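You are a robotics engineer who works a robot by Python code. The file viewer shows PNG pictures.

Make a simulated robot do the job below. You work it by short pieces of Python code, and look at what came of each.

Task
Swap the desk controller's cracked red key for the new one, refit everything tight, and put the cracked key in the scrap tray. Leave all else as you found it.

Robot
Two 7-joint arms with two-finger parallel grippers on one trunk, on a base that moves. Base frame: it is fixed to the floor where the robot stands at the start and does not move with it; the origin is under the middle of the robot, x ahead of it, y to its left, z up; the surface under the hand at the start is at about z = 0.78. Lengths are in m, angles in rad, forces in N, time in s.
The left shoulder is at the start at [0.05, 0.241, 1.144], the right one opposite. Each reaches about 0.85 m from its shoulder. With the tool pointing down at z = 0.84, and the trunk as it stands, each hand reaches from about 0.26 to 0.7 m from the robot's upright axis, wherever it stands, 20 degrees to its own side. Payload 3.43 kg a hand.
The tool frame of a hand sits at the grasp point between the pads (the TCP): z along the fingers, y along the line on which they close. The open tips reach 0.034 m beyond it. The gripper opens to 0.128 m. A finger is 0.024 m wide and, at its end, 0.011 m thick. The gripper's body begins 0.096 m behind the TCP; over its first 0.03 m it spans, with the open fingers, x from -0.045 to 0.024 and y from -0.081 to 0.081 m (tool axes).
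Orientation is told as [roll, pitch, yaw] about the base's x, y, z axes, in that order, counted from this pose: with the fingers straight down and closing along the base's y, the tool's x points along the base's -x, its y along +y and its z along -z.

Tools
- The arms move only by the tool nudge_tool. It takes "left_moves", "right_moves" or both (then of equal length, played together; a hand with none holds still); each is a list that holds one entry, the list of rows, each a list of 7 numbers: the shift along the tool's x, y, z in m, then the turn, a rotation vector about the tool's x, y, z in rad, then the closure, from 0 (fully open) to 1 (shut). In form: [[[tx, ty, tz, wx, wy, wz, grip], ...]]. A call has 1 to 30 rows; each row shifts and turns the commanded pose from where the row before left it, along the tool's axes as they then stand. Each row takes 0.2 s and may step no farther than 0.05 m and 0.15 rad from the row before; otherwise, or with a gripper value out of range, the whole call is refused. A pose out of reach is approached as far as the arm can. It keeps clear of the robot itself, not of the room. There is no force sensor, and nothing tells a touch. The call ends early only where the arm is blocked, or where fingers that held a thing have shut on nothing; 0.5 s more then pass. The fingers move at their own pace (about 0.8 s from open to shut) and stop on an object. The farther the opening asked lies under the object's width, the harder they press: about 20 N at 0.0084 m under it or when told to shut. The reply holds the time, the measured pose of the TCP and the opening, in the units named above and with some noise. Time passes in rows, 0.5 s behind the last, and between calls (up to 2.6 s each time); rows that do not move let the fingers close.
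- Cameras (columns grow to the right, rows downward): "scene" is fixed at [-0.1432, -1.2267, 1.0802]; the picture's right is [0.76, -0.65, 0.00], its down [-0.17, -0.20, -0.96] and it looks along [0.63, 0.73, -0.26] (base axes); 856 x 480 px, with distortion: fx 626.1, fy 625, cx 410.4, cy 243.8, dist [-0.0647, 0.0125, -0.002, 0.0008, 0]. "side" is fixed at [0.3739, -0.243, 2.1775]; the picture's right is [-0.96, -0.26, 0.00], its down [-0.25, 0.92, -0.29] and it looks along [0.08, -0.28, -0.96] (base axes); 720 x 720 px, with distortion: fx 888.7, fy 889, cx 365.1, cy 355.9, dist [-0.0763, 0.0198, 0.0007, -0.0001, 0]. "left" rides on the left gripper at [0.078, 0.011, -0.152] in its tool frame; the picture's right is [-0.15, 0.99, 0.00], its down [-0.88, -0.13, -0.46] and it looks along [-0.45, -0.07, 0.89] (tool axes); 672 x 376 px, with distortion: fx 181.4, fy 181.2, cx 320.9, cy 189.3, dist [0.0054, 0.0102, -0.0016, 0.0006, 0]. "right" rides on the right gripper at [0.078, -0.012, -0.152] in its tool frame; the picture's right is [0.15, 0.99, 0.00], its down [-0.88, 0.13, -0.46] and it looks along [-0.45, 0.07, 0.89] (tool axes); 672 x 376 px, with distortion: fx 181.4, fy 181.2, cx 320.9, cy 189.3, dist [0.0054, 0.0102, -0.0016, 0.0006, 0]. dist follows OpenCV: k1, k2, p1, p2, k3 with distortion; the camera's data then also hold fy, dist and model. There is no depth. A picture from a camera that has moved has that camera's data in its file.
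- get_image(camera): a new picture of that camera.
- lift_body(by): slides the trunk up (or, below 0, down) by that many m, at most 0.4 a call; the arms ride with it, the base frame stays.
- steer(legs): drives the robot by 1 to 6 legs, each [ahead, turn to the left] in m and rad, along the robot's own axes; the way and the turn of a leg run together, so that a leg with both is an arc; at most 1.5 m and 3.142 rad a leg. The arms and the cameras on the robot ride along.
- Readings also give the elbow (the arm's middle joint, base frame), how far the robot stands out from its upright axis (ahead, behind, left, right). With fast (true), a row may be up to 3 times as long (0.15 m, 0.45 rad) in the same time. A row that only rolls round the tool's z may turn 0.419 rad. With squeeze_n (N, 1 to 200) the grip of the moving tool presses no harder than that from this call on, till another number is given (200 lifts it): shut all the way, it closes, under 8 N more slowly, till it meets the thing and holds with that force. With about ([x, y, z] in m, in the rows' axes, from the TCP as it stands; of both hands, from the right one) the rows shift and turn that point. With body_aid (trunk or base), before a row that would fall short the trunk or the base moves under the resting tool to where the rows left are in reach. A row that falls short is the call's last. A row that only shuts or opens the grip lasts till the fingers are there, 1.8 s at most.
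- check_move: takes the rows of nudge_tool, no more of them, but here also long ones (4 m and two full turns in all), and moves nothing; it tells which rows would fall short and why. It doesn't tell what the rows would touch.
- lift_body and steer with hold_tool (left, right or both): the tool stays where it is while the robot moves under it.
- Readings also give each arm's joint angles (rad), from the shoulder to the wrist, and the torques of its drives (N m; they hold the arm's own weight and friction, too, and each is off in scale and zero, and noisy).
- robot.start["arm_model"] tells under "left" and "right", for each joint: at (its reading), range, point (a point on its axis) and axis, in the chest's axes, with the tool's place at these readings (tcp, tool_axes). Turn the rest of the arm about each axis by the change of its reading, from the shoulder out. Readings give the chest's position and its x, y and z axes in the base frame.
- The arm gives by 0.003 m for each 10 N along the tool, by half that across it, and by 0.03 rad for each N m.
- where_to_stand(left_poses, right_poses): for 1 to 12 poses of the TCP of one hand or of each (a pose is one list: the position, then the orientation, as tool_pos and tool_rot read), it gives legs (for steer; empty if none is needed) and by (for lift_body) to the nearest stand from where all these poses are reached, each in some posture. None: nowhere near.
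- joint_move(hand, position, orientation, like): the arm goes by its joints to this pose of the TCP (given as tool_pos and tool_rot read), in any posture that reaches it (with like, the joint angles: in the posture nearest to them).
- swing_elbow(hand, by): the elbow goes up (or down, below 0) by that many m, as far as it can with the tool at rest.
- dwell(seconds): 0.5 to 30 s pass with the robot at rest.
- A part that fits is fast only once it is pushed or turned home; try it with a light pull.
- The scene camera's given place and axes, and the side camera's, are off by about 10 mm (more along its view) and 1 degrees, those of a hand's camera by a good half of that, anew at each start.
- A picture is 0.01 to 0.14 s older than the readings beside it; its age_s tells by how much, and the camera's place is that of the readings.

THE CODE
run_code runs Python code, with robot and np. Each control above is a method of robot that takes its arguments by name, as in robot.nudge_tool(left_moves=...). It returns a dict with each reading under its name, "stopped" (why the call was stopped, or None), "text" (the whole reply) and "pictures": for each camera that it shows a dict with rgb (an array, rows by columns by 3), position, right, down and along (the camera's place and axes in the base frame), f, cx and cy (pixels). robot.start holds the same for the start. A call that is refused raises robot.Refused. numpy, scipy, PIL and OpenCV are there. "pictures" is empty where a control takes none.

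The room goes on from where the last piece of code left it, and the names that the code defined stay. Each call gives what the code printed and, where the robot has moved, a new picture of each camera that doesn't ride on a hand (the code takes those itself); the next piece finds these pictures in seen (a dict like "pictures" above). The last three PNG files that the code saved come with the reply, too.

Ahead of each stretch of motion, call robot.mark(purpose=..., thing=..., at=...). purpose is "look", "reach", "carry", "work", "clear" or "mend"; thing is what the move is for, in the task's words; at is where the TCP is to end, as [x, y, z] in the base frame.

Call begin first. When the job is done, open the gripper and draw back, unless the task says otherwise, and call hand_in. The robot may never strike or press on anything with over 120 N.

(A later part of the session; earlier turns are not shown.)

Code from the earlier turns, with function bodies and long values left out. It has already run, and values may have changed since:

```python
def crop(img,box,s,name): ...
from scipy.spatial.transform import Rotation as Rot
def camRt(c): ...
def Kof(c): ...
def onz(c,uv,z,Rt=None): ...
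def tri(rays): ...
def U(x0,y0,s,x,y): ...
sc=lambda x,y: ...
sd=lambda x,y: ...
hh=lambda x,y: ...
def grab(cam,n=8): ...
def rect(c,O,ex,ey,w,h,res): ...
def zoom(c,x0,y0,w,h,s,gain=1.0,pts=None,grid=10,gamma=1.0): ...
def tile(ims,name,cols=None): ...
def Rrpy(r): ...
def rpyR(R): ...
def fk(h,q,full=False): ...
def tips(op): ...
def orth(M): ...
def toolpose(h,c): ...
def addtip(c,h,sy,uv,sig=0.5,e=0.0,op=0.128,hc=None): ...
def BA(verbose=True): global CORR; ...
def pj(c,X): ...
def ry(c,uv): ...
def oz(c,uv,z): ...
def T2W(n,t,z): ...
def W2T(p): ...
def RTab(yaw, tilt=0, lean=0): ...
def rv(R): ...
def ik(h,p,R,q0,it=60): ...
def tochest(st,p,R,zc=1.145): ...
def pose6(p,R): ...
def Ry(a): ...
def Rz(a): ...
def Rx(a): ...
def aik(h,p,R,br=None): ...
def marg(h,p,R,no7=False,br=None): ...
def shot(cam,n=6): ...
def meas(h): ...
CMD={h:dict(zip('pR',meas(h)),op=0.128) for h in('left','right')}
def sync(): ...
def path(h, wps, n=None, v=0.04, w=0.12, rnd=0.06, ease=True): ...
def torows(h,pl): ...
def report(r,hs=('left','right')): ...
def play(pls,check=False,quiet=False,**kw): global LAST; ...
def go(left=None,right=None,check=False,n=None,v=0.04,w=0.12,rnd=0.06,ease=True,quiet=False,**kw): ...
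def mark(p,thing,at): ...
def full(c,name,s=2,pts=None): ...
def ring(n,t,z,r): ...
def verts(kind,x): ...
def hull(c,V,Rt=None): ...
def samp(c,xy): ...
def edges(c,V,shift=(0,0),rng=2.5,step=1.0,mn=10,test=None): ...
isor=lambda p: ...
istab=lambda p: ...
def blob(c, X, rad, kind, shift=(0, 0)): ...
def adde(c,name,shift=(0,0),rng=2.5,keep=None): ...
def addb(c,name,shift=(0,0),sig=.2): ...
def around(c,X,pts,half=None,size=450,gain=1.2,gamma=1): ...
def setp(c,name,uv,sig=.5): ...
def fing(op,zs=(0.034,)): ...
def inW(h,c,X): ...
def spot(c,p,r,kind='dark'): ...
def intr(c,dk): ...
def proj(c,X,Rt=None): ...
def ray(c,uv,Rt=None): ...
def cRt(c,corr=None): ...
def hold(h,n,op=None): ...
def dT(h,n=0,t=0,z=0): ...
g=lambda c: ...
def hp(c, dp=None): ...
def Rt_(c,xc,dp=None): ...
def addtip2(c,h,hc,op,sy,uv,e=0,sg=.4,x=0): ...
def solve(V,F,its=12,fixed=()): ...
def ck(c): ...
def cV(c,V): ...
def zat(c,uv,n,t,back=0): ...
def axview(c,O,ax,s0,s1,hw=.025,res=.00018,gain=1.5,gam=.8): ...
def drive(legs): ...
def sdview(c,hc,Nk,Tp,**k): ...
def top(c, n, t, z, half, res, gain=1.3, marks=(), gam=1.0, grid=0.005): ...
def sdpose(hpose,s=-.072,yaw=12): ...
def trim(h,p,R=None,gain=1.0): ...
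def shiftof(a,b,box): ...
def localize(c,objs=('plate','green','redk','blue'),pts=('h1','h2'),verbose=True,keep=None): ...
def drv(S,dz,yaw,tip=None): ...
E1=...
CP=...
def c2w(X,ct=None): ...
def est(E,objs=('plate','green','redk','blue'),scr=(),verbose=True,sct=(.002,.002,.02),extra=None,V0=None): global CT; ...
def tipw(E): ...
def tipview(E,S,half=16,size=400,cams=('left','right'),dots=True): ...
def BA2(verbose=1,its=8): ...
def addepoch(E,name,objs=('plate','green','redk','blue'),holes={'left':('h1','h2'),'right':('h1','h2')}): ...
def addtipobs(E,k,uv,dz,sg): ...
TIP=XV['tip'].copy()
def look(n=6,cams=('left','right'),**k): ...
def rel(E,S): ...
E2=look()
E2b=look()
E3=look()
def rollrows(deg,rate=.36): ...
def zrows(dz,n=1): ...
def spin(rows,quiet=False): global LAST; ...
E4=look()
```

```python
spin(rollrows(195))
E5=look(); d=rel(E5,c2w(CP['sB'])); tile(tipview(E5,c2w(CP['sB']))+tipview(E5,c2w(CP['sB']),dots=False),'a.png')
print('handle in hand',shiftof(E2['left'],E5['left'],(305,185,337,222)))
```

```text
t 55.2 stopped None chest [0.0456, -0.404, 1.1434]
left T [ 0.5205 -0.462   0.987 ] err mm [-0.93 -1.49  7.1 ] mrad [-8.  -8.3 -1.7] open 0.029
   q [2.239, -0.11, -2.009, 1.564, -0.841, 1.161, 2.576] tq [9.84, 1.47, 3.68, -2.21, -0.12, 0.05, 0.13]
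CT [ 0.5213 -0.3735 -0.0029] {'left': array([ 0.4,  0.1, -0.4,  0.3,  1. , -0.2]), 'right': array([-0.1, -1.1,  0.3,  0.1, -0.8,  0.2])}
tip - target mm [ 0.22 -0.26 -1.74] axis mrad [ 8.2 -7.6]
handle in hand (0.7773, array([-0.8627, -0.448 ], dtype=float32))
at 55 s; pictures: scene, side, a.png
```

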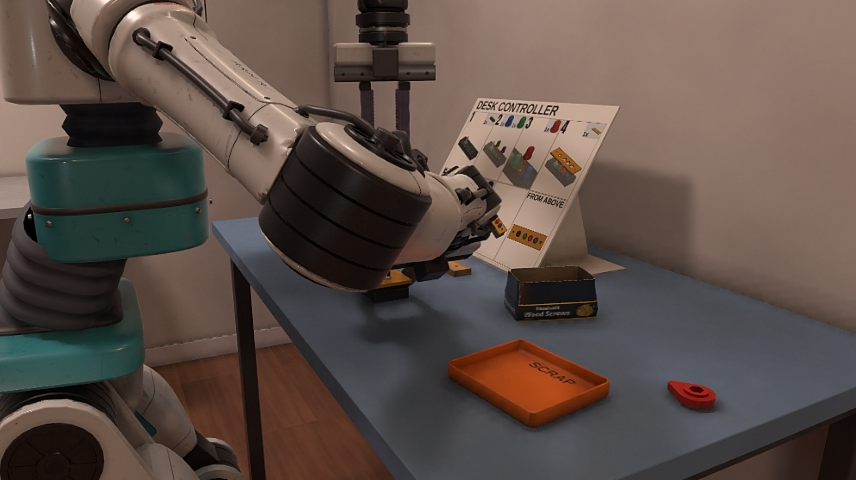

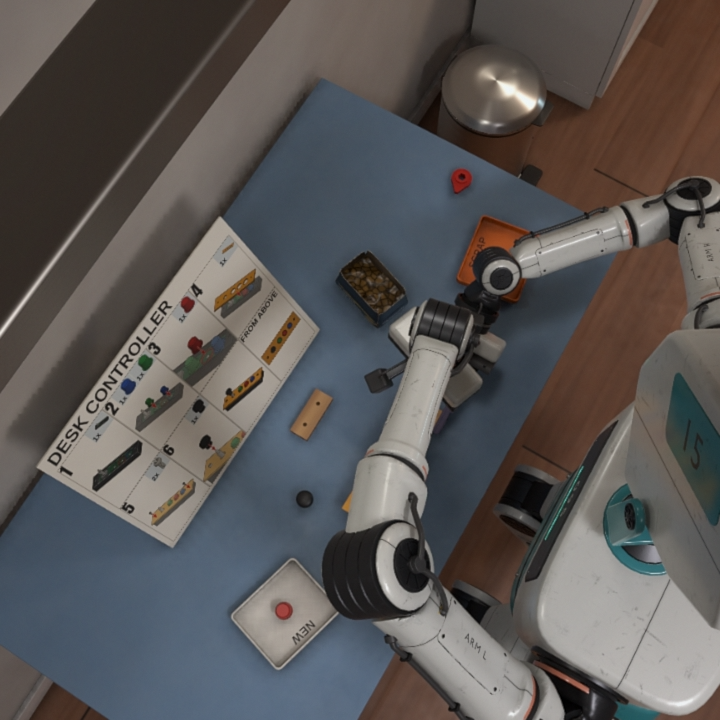

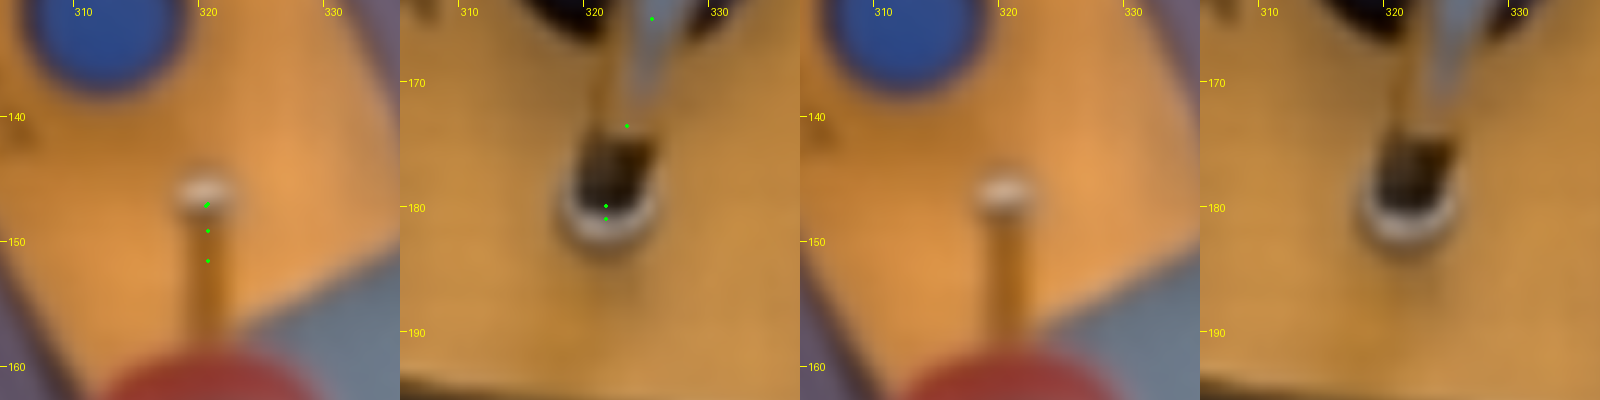

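```python
spin(zrows(.010,2)+rollrows(-280,.41)+zrows(0))
E6=look(); d=rel(E6,c2w(CP['sB']))
S_=c2w(CP['sB'])
tile([around(E['right'],[S_],None,10,400,1.5) for E in(E1,E2,E5,E6)]+[zoom(E['left'],285,135,80,100,4,1.5) for E in(E1,E2,E5,E6)],'a.png',4)
```

```text
t 58.6 stopped None chest [0.0465, -0.4029, 1.1448]
left T [ 0.5223 -0.4598  0.9916] err mm [ 1.01 -0.86  1.71] mrad [-3.6  0.  -2.1] open 0.029
   q [1.768, -0.019, -1.511, 1.543, -1.374, 1.625, -2.101] tq [13.9, -0.4, 7.56, -0.95, -0.01, 0.08, 0.12]
CT [ 0.5218 -0.373  -0.0059] {'left': array([-0.2, -0.2,  0.3,  0.4, -0.2,  0.2]), 'right': array([-0.2, -0.4, -0.8,  0.4, -0.3, -0. ])}
tip - target mm [ 0.61 -0.54  3.28] axis mrad [ 0.2 -3.8]
at 59 s; pictures: scene, side, a.png
```

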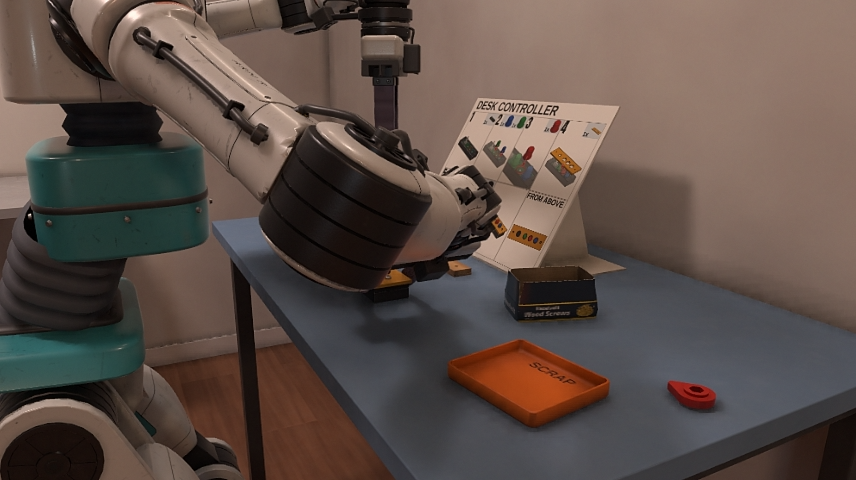

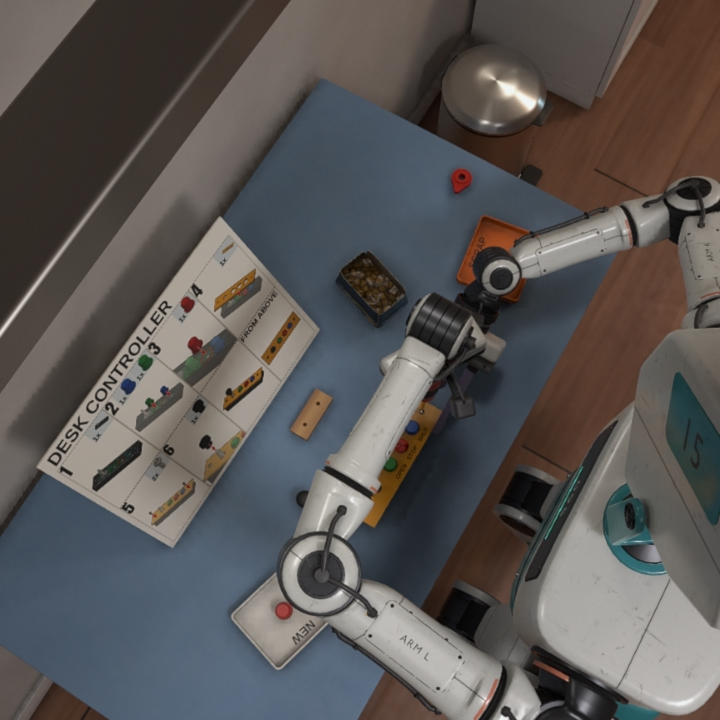

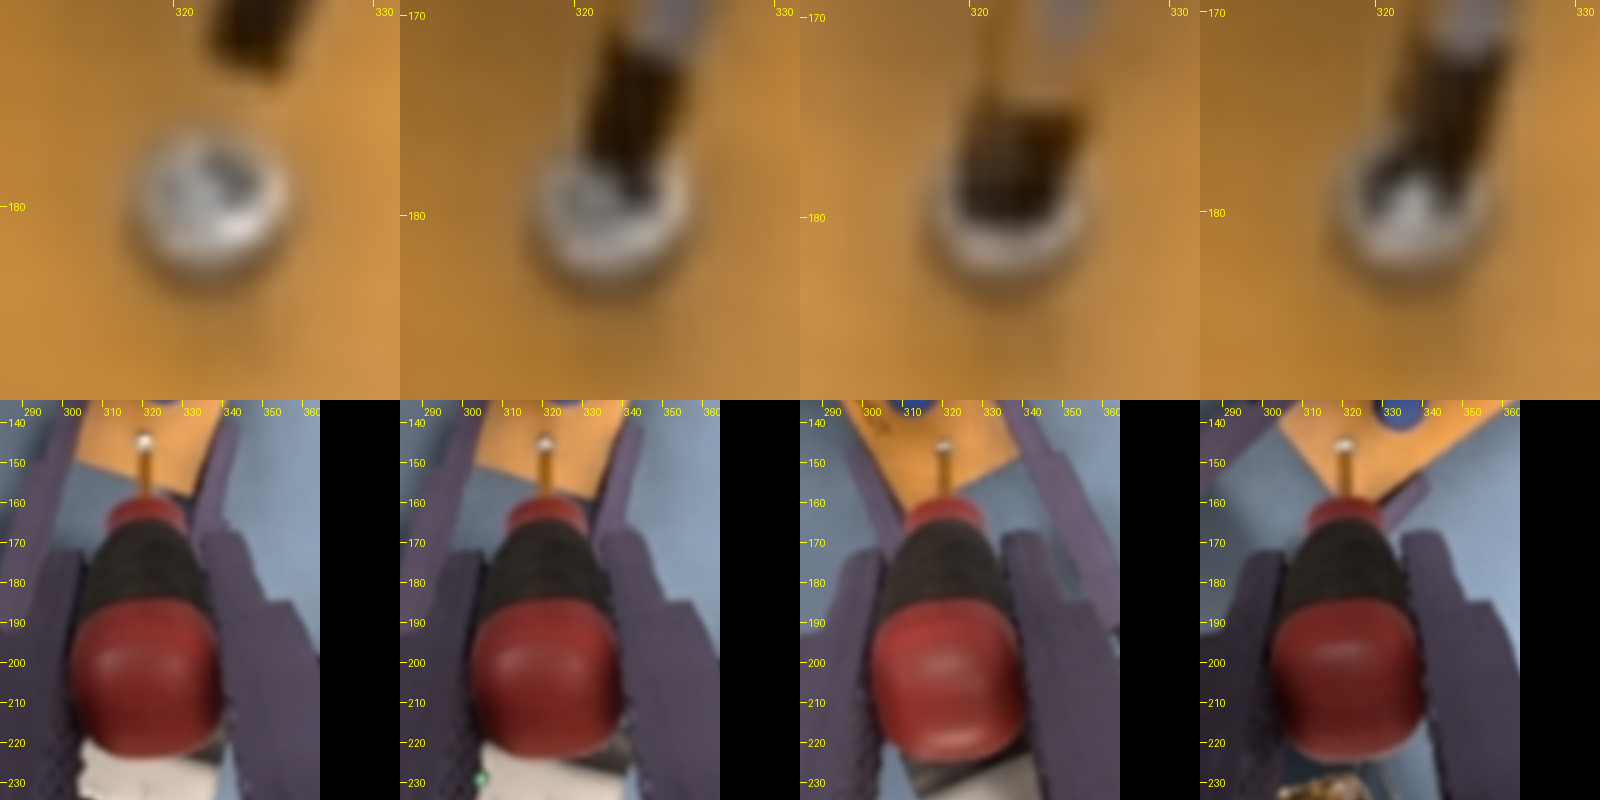

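```python
spin(zrows(-.0088,2)+rollrows(280)+zrows(0))
E7=look(); d=rel(E7,c2w(CP['sB']))
spin(zrows(.010,2)+rollrows(-280,.41)+zrows(0))
E8=look(); d=rel(E8,c2w(CP['sB']))
tile([zoom(E['right'],311,168,20,20,20,1.5) for E in(E5,E6,E7,E8)],'a.png',4)
```

```text
t 62.4 stopped None chest [0.0461, -0.4042, 1.145]
left T [ 0.5218 -0.4621  0.9872] err mm [ 0.36 -1.57  6.14] mrad [-8.6 -3.  -1.2] open 0.029
   q [2.199, -0.096, -1.974, 1.553, -0.885, 1.196, 2.597] tq [10.46, 1.18, 3.46, -1.97, -0.25, -0.3, 0.13]
CT [ 0.5211 -0.3746  0.0031] {'left': array([ 0.1, -0.2, -3.8,  0.6,  0.1,  0.2]), 'right': array([ 0.1, -1.9,  2.5,  0.2, -1.4, -0.1])}
tip - target mm [ 0.59 -0.34 -1.06] axis mrad [ 3.2 -8.6]
t 65.7 stopped None chest [0.0471, -0.4034, 1.1447]
left T [ 0.5229 -0.4594  0.9938] err mm [ 1.57 -0.49  2.74] mrad [-5.8  1.3 -0.3] open 0.029
   q [1.766, -0.017, -1.503, 1.546, -1.374, 1.632, -2.098] tq [13.01, 0.76, 7.12, -0.47, -0.13, -0.02, 0.16]
CT [ 0.5219 -0.3732 -0.0057] {'left': array([-0. ,  0.6,  0.6, -0.8,  0.2, -0. ]), 'right': array([-0.2, -0.3, -0.5,  0.6, -0.2, -0.2])}
tip - target mm [-0.51 -0.01  5.34] axis mrad [-1.9 -5.8]
at 66 s; pictures: scene, side, a.png
```

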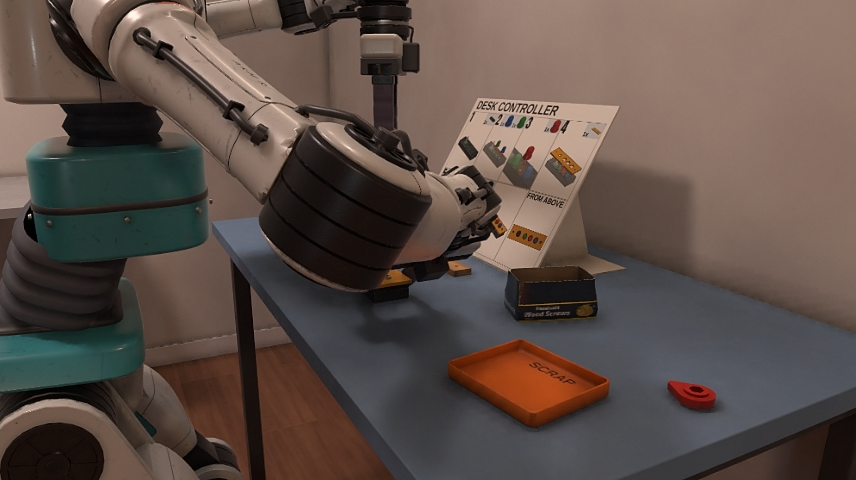

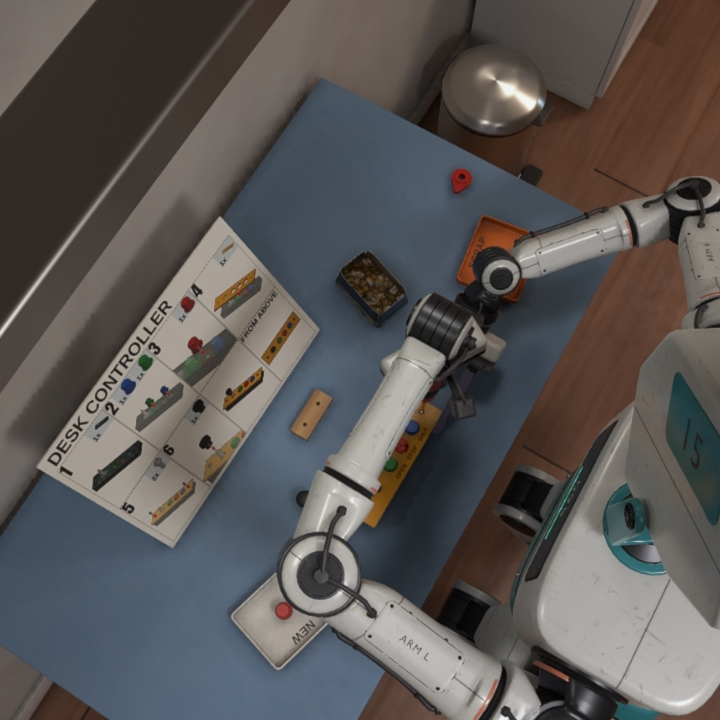

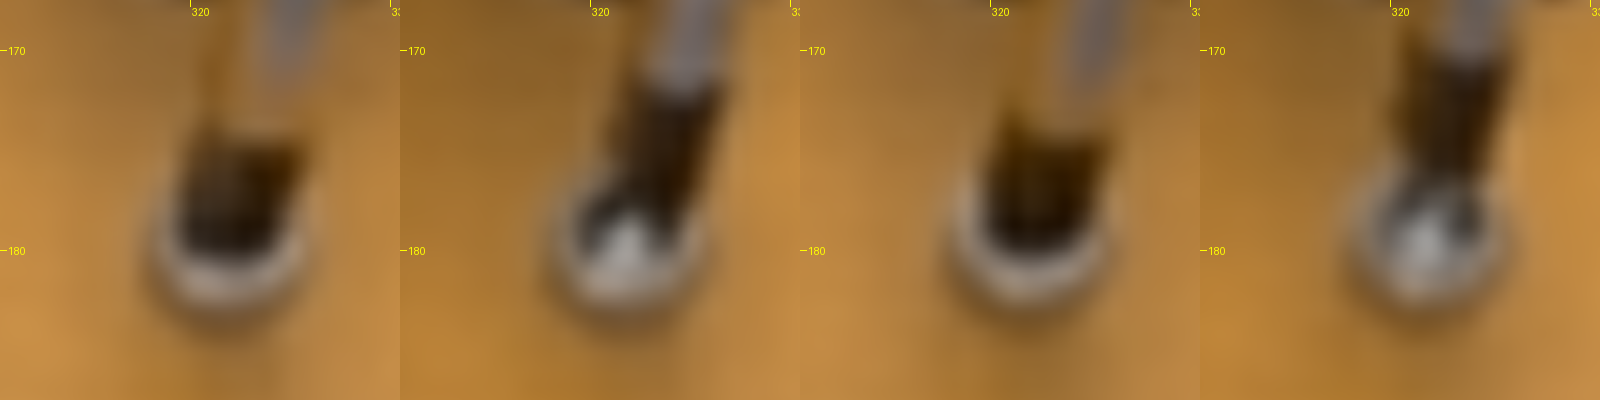

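```python
def headz(c,S):
    # height of the head from the edge nearest the camera (metal against orange), relative to a seated head at S
    o=cRt(c)[1]; u=(o-S)*[1,1,0]; u/=np.linalg.norm(u); w=np.cross([0,0,1],u)
    zs=np.arange(-.008,.016,.0001); X=S+.004*u+zs[:,None,None]*np.array([0,0,1.])+np.linspace(-.001,.001,5)[None,:,None]*w
    I=samp(c,pj(c,X.reshape(-1,3)).reshape(len(zs),5,2)).mean(1); f=(I[:,0]-I[:,2])/(I[:,0]+I[:,2]+5)
    th=(f[:15].mean()+f.min())/2; return zs[np.argmax(f<th)]*1000
for E in(E1,E2,E3,E5,E6,E7,E8): est(E,verbose=0); print(round(headz(E['right'],c2w(CP['sB'])),2),end=' ')
print()
def strokes_out(S,nmax,hist,rise=.00053):
    Es=[]
    for i in range(nmax):
        spin(zrows(-.0100+rise,2)+rollrows(280),quiet=True); zs=meas('left')[0][2]; ze=zs-CMD['left']['p'][2]; tq=LAST['left_joint torques']
        if LAST['stopped']: break
        spin(zrows(.010,2)+rollrows(-280,.41)+zrows(0),quiet=True)
        E=look(verbose=0); Es.append(E); X=c2w(CP[S]); hz=headz(E['right'],X); print('seat z %.4f err %.1f'%(zs,ze*1000),tq[0],tq[2],tq[6],'head %.2f'%hz,end=' '); d=rel(E,X)
        hist.append(hz)
        if LAST['stopped'] or np.hypot(*d[:2])>.0013 or hist[-1]-hist[-2]>1.5 or (len(hist)>2 and hist[-1]-hist[-3]<.35): break
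    return Es
hB=[headz(E8['right'],c2w(CP['sB']))]
Es=strokes_out('sB',3,hB)
tile([zoom(E['right'],311,166,20,20,20,1.5) for E in Es],'a.png',4)
```

```text
-0.5 -0.2 -0.4 -0.0 0.2 1.3 1.4 
seat z 0.9882 err 6.6 10.36 3.5 0.13 head 1.50 tip - target mm [-0.64  0.29  5.69] axis mrad [-0.3 -7.1]
seat z 0.9884 err 6.3 10.11 4.52 0.12 head 2.40 tip - target mm [-0.18  0.66  7.38] axis mrad [ 0.1 -5.8]
seat z 0.9890 err 6.3 10.95 3.86 0.11 head 2.70 tip - target mm [-1.2   0.68  7.65] axis mrad [ 2.7 -8.9]
at 88 s; pictures: scene, side, a.png
```

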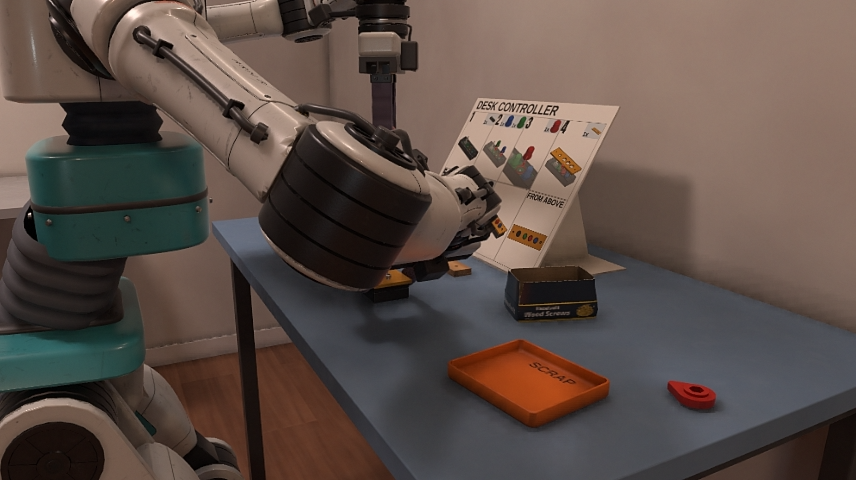

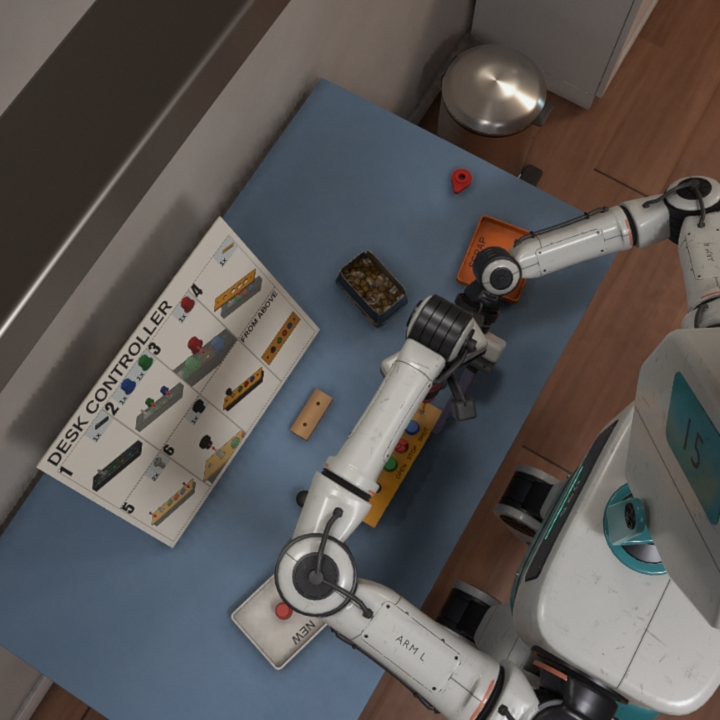

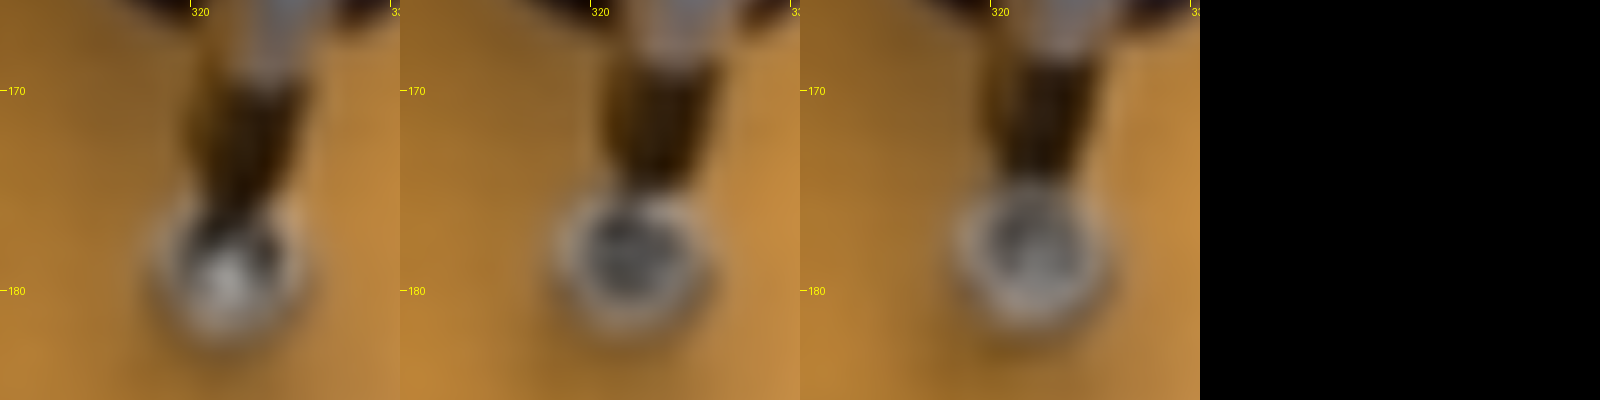

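```python
def mrows(dn,dt,dz,n=2):
    R=CMD['left']['R']; l=R.T@T2W(dn,dt,0); return [[float(l[0]) if i==0 else 0,float(l[1]) if i==0 else 0,float(-dz/n),0,0,0] for i in range(n)]
def strokes_out(S,nmax,hist,d,rise=.00053):
    Es=[]
    for i in range(nmax):
        k=.5 if np.hypot(*d[:2])>.0006 else 0
        spin(mrows(-k*d[0],-k*d[1],-.0100+rise)+rollrows(280),quiet=True); zs=meas('left')[0][2]; ze=zs-CMD['left']['p'][2]; tq=LAST['left_joint torques']
        if LAST['stopped']: break
        spin(zrows(.010,2)+rollrows(-280,.41)+zrows(0),quiet=True)
        E=look(verbose=0); Es.append(E); X=c2w(CP[S]); hz=headz(E['right'],X); print('seat z %.4f err %.1f'%(zs,ze*1000),tq[0],tq[2],tq[6],'head %.2f'%hz,end=' '); d=rel(E,X)
        hist.append(hz)
        if LAST['stopped'] or np.hypot(*d[:2])>.002 or hist[-1]-hist[-2]>1.6 or (len(hist)>2 and hist[-1]-hist[-3]<.45): break
    return Es,d
d=rel(Es[-1],c2w(CP['sB']))
Es,d=strokes_out('sB',3,hB,d)
tile([zoom(E['right'],311,164,20,20,20,1.5) for E in Es],'a.png',4)
```

```text
tip - target mm [-1.2   0.68  7.65] axis mrad [ 2.7 -8.9]
seat z 0.9891 err 5.9 11.66 4.7 0.1 head 3.00 tip - target mm [ 0.3  -1.02  6.32] axis mrad [  2.7 -10.8]
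seat z 0.9884 err 4.7 12.06 4.93 0.09 head 2.70 tip - target mm [1.19 0.69 8.5 ] axis mrad [ 3.2 -6.8]
at 102 s; pictures: scene, side, a.png
```

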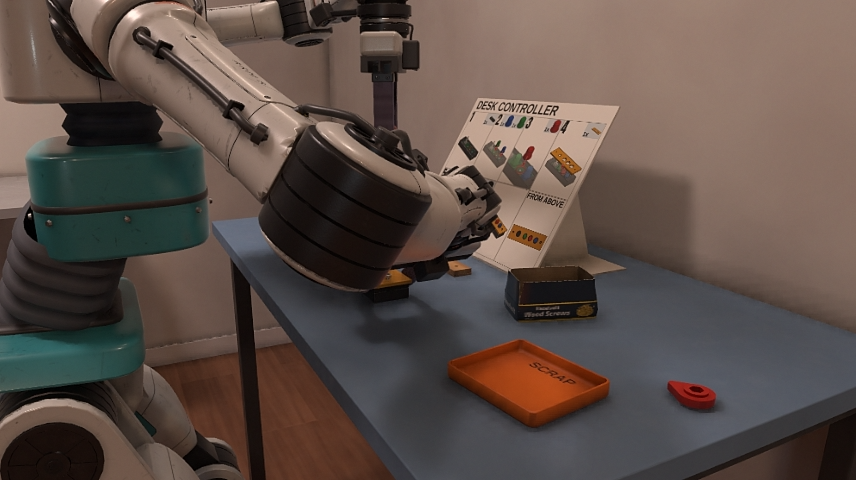

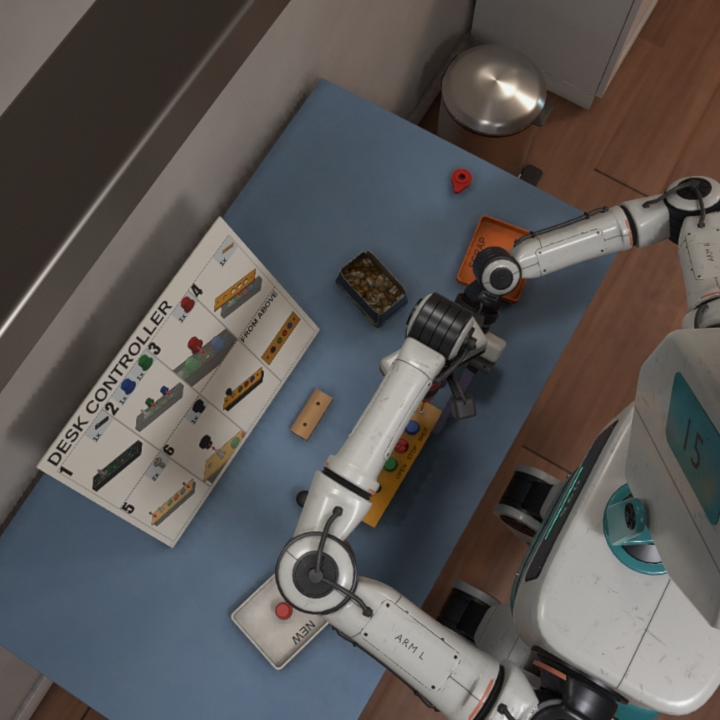

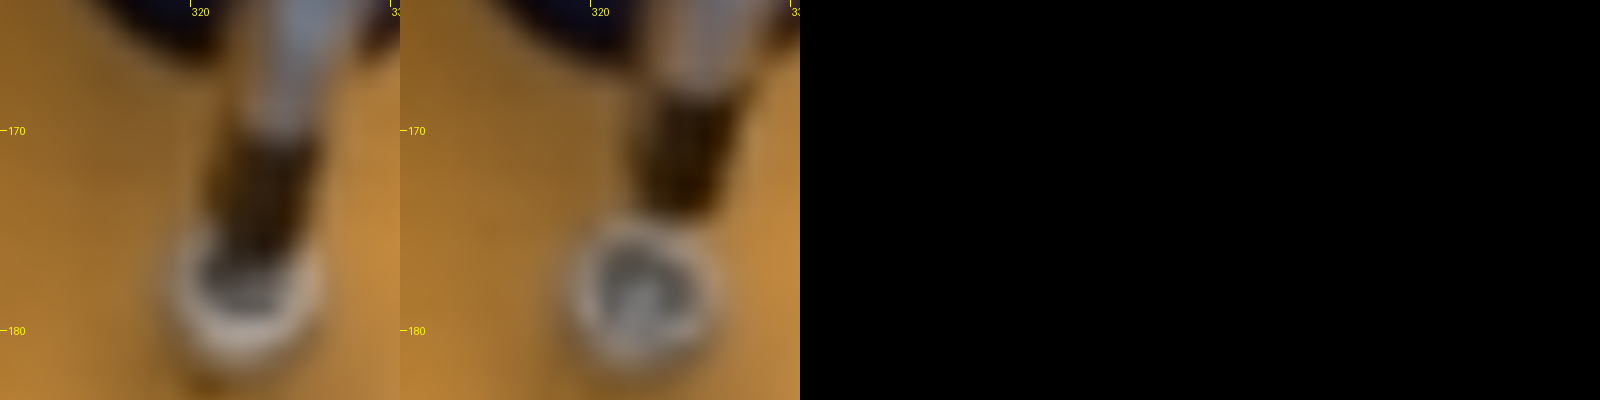

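```python
EB=Es[-1]
def errp(h): return meas(h)[0]-CMD[h]['p']
def yawrot(h,deg): R=CMD[h]['R']; return R@Rz(-np.radians(deg))
def tipcmd(): return CMD['left']['p']+CMD['left']['R']@TIP
TOFF=W2T(tipcmd()-c2w(CP['sB']))-[.0004,0,0]; print('cmd tip offset at B',TOFF*1000)
RM=RTab(-90,50); pM=T2W(.5219,-.3885,.8302)
mark('carry','screwdriver',c2w(CP['sA'])+[0,0,.182])
play({'right':hold('right',1,.072)},quiet=True)
p_,R_=trim('right',pM,RM)
RA=yawrot('left',-35); tA=c2w(CP['sA'])+T2W(TOFF[0],TOFF[1],.002)
L=[(dT('left',0,.005,.03),None,None),(tA+T2W(0,-.004,.043)-RA@TIP,RA,None),(tA-RA@TIP,None,None)]
pl=path('left',L,v=.025,rnd=.04); pl+=pl[-1:]
pr=hold('right',3)+path('right',[(p_,R_,None)],n=len(pl)-4); pr+=pr[-1:]
for p,R,o in pl: print(W2T(p+R@TIP),end=' ')
r=play({'left':pl,'right':pr},check=True)
if 'every row' in r['text']:
    play({'left':pl,'right':pr})
    F0=look(); d=rel(F0,c2w(CP['sA'])); tile(tipview(F0,c2w(CP['sA']))+tipview(F0,c2w(CP['sA']),dots=False),'a.png'); full(F0['right'],'b.png')
    print(W2T(hp(F0['right'])[1]))
```

```text
cmd tip offset at B [-0.8442  1.4485  5.258 ]
[ 0.5209 -0.4578  0.8284] [ 0.5209 -0.4507  0.8466] [ 0.5209 -0.4268  0.8491] [ 0.521  -0.4021  0.8505] [ 0.5211 -0.3773  0.8519] [ 0.5211 -0.3525  0.8534] [ 0.5212 -0.3276  0.8548] [ 0.5213 -0.3028  0.8563] [ 0.5214 -0.287   0.8473] [ 0.5214 -0.2849  0.8253] [ 0.5214 -0.2838  0.8142] [ 0.5214 -0.2838  0.8142] 12 rows: every row is in reach
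t 105.4 stopped None chest [0.0451, -0.4033, 1.1441]
left T [ 0.5216 -0.2863  0.9934] err mm [-0.94 -2.68  2.93] mrad [-5.6  1.7  0.9] open 0.029
   q [1.667, 0.536, -1.393, 1.991, -1.398, 1.738, -2.805] tq [13.3, -1.72, 7.07, -0.91, -0.13, 0.11, 0.13]
right T [ 0.5226 -0.3872  0.8307] err mm [-3.12  4.14  1.57] mrad [0.2 2.7 4.3] open 0.0718
   q [0.77, 0.798, -1.168, 2.004, 1.491, -0.848, 2.48] tq [9.55, 2.44, 6.03, 3.38, 0.45, 0.63, -0.02]
CT [ 0.5214 -0.3737 -0.0044] {'left': array([ 0.4,  0.2, -0.3, -0.3,  0.9, -0.2]), 'right': array([-0.5, -0.1,  0.3, -0.4, -0.6, -0.4])}
tip - target mm [-2.   -0.72  4.71] axis mrad [-1.8 -5.2]
[ 0.5223 -0.3878  0.8302]
at 105 s; pictures: scene, side, a.png, b.png
```

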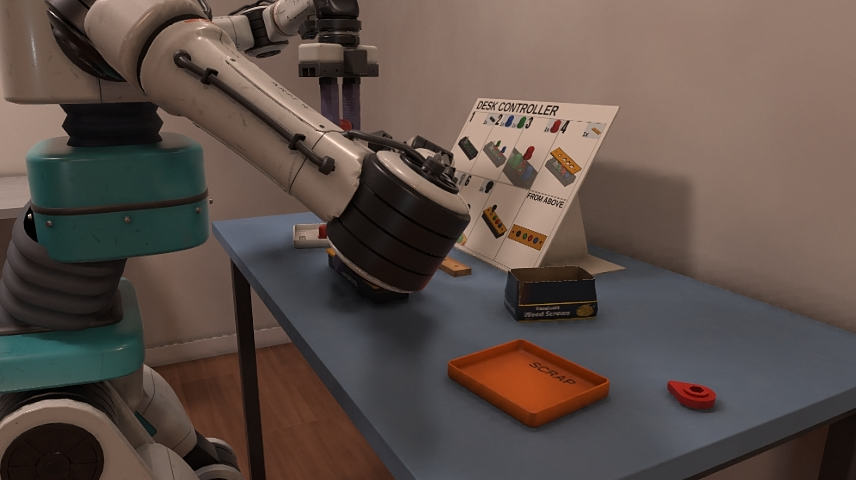

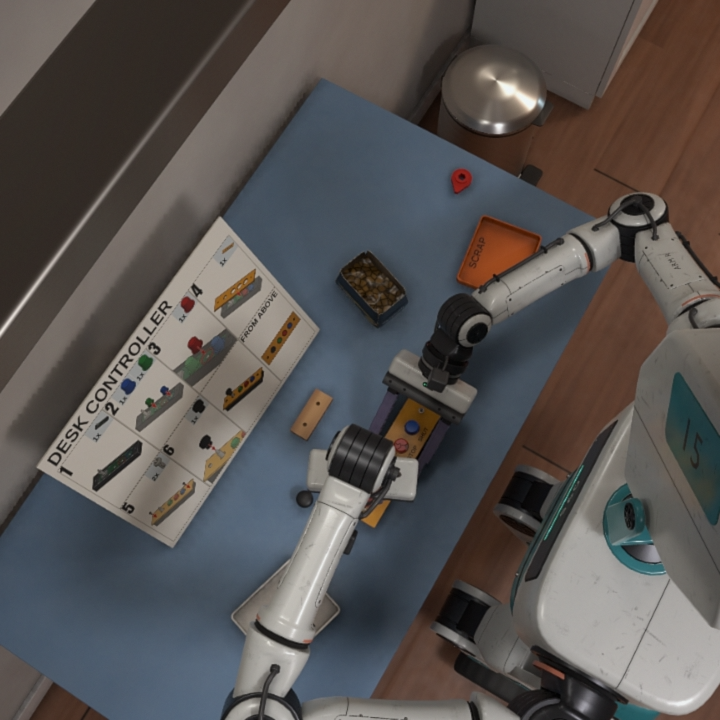

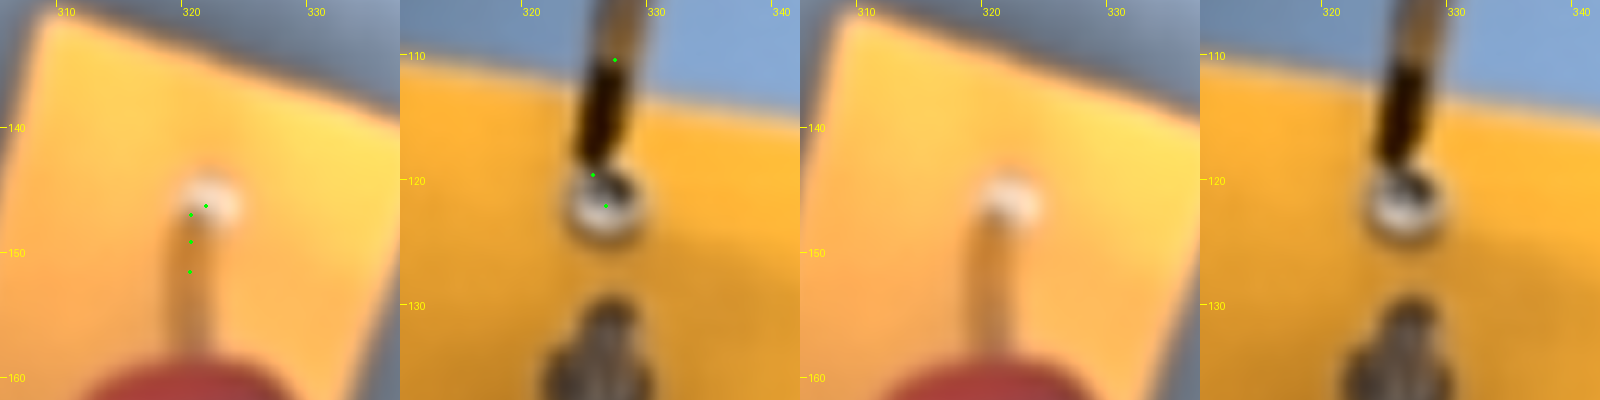

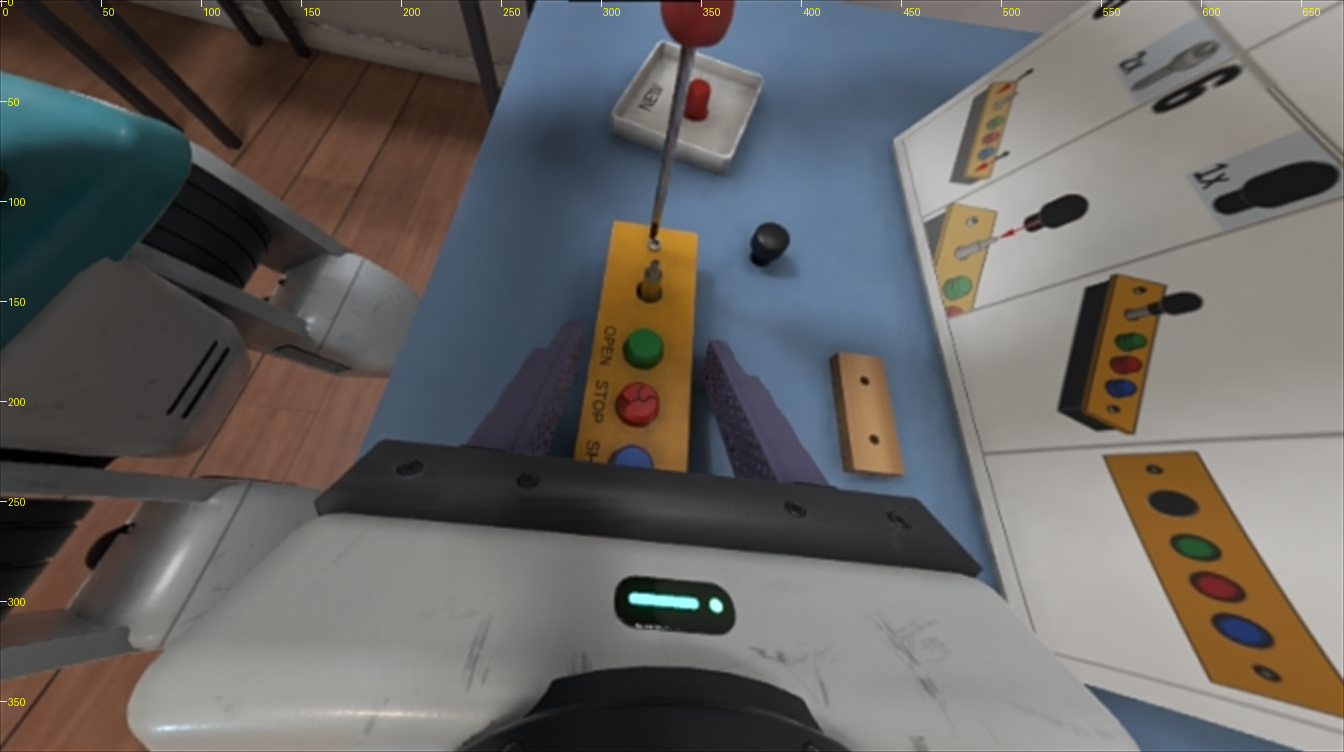

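```python
mark('reach','screw',dT('left',.002,.0005,-.002))
pl=path('left',[(dT('left',.002,.0005,-.0015),None,None)],n=2); pl+=pl[-1:]*2
pr=[(dT('right',-.0005),CMD['right']['R'],.045)]*4
play({'left':pl,'right':pr})
F1=look(); d=rel(F1,c2w(CP['sA'])); tile(tipview(F1,c2w(CP['sA']))+tipview(F1,c2w(CP['sA']),dots=False),'a.png')
```

```text
t 106.3 stopped None chest [0.0451, -0.4033, 1.1441]
left T [ 0.5236 -0.2835  0.9926] err mm [-0.95 -0.43  3.61] mrad [-5.2  1.3  1.8] open 0.029
   q [1.663, 0.541, -1.395, 1.988, -1.403, 1.737, -2.815] tq [12.96, -2.15, 7.16, -0.78, -0.11, 0.06, 0.1]
right T [ 0.5226 -0.389   0.8301] err mm [-2.64  2.33  0.98] mrad [-0.9  4.2  2.8] open 0.0576
   q [0.768, 0.801, -1.168, 2.009, 1.491, -0.848, 2.48] tq [9.15, 1.5, 5.72, 3.46, 0.37, 0.61, 0.02]
CT [ 0.5217 -0.3736 -0.0046] {'left': array([ 0.1,  0. , -0.5,  0.2,  0.3, -0.3]), 'right': array([-0.3, -0.7,  1.2, -0.8,  0.7,  0.2])}
tip - target mm [0.32 1.41 3.86] axis mrad [-1.4 -5.1]
at 106 s; pictures: scene, side, a.png
```

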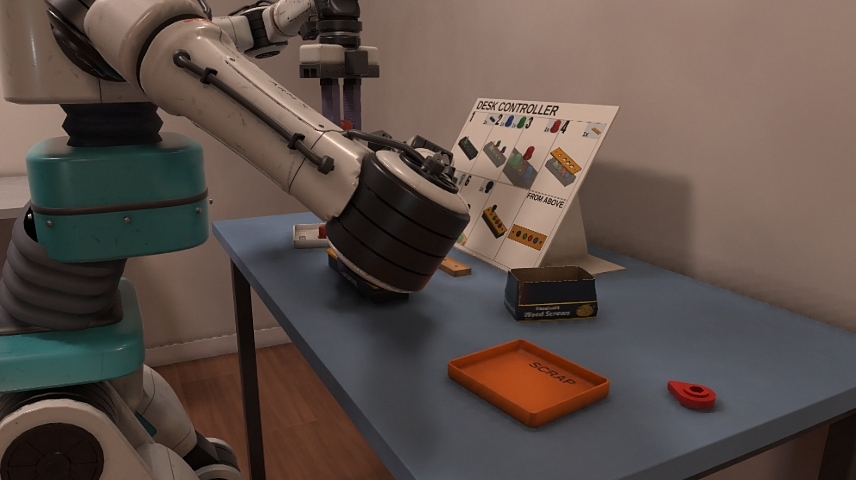

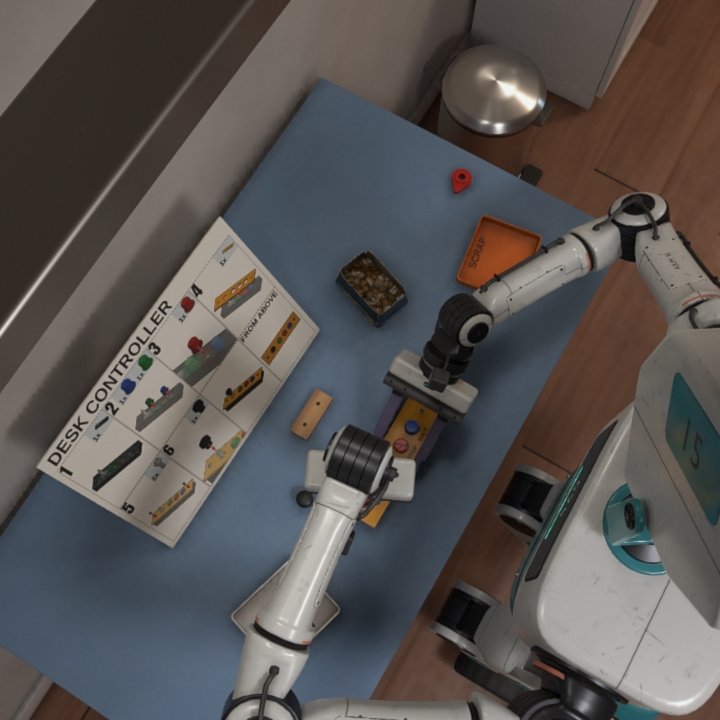

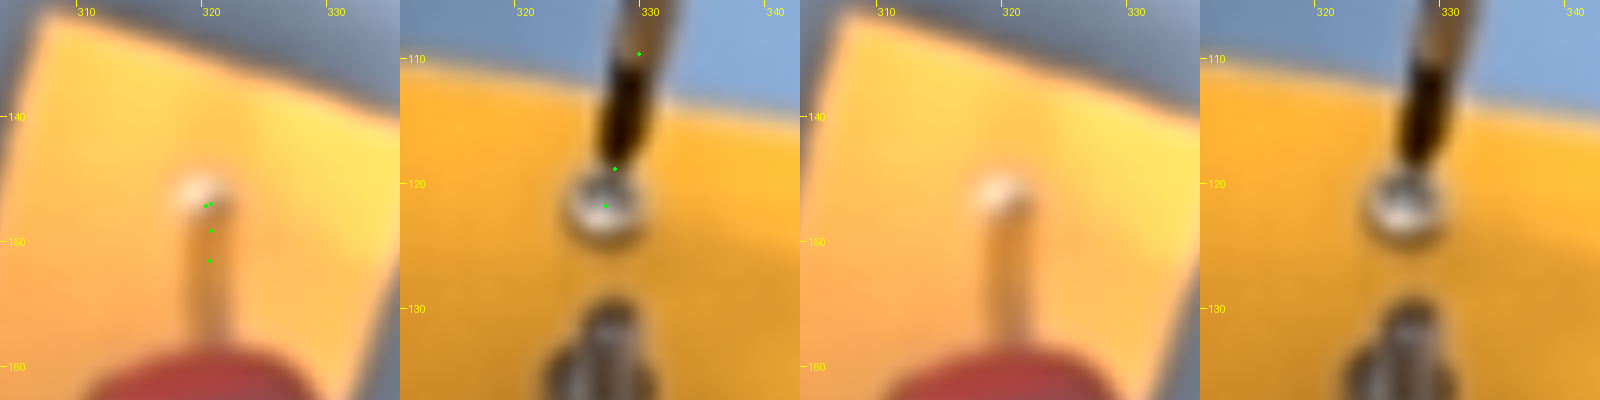

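```python
mark('work','screw',dT('left',0,-.001,-.0075))
go(left=[(dT('left',-.0004,-.001,-.002),None,None),(dT('left',-.0004,-.001,-.0078),None,None)],n=4,rnd=0)
F2=look(); d=rel(F2,c2w(CP['sA'])); tile(tipview(F2,c2w(CP['sA']))+tipview(F2,c2w(CP['sA']),dots=False),'a.png')
```

```text
t 107.4 stopped None chest [0.0446, -0.4034, 1.1443]
left T [ 0.5245 -0.2846  0.9867] err mm [ 0.29 -0.51  5.53] mrad [-7.4  7.7  2.3] open 0.029
   q [1.651, 0.541, -1.4, 1.981, -1.41, 1.731, -2.824] tq [9.94, -0.85, 4.29, -0.36, -0.75, -0.04, 0.06]
CT [ 0.5218 -0.3738 -0.0048] {'left': array([-0.1, -0.3, -0.8,  0.3,  0.3, -0.1]), 'right': array([-0.3, -0.7,  1.4, -0.7,  0.7,  0.1])}
tip - target mm [ 0.06 -0.06 -1.81] axis mrad [-7.4 -7.5]
at 107 s; pictures: scene, side, a.png
```

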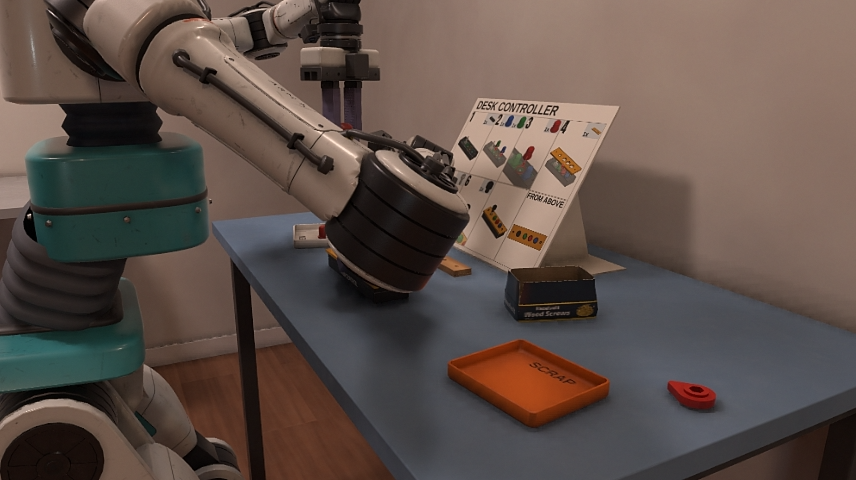

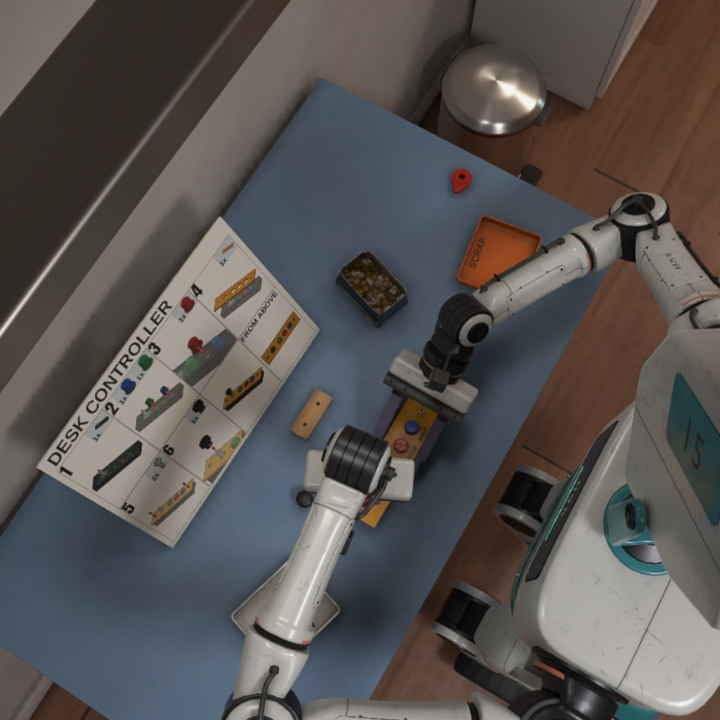

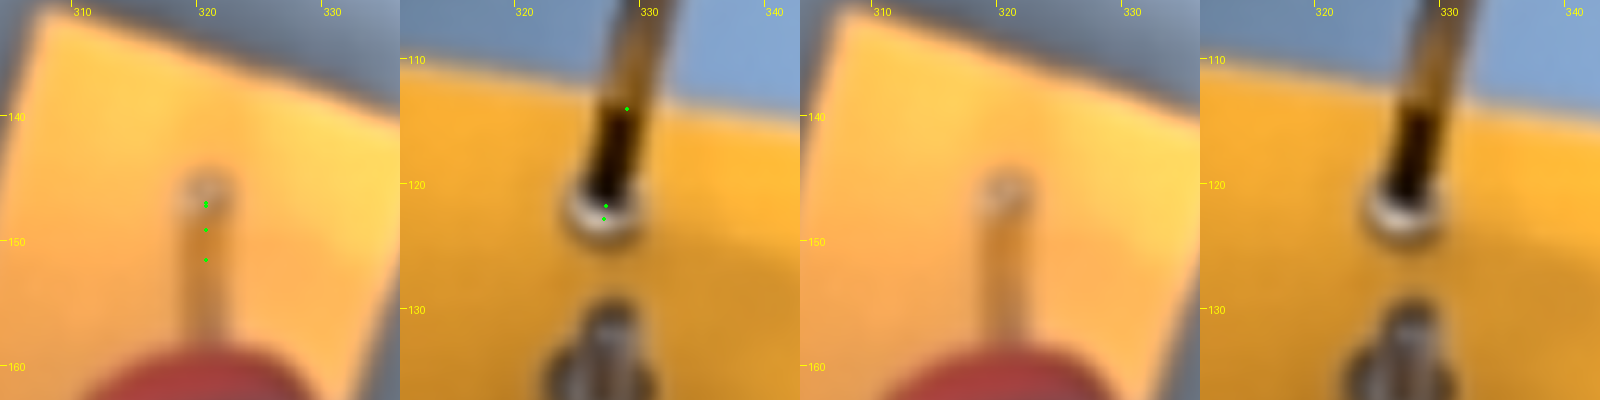

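```python
hA=[headz(F1['right'],c2w(CP['sA']))]
spin(mrows(-.0005,0,-.0005,1)+rollrows(315,.3))
spin(zrows(.010,2)+rollrows(-280,.41)+zrows(0))
F3=look(); d=rel(F3,c2w(CP['sA'])); hA.append(headz(F3['right'],c2w(CP['sA']))); print(hA)
tile(tipview(F3,c2w(CP['sA']))+tipview(F3,c2w(CP['sA']),dots=False),'a.png')
tile([zoom(E['right'],270,100,110,140,5,1.4) for E in(F1,F3)],'b.png')
```

```text
t 112.0 stopped None chest [0.0446, -0.4032, 1.1444]
left T [ 0.5227 -0.2857  0.9859] err mm [-0.82 -0.62  5.22] mrad [-2.4  2.9  5.4] open 0.029
   q [1.974, 0.532, -1.756, 1.986, -1.239, 1.456, 2.621] tq [10.08, -1.9, 4.0, -1.34, -0.47, -0.23, 0.13]
t 115.4 stopped None chest [0.0452, -0.4032, 1.1438]
left T [ 0.5224 -0.2838  0.9927] err mm [-0.93 -0.34  2.04] mrad [-2.5  0.4  6.5] open 0.029
   q [1.663, 0.538, -1.388, 1.986, -1.401, 1.745, -2.196] tq [13.05, -1.6, 6.67, -0.72, -0.05, 0.08, 0.16]
CT [ 0.5218 -0.3733 -0.0054] {'left': array([ 0.2, -0.6,  0.3,  1.1,  0.3,  0.1]), 'right': array([-0.4, -0.5,  0.7, -0.6,  0.9,  0.2])}
tip - target mm [0.42 0.64 4.38] axis mrad [ 0.2 -2.4]
[np.float64(0.19999999999995022), np.float64(0.09999999999995082)]
at 115 s; pictures: scene, side, a.png, b.png
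```

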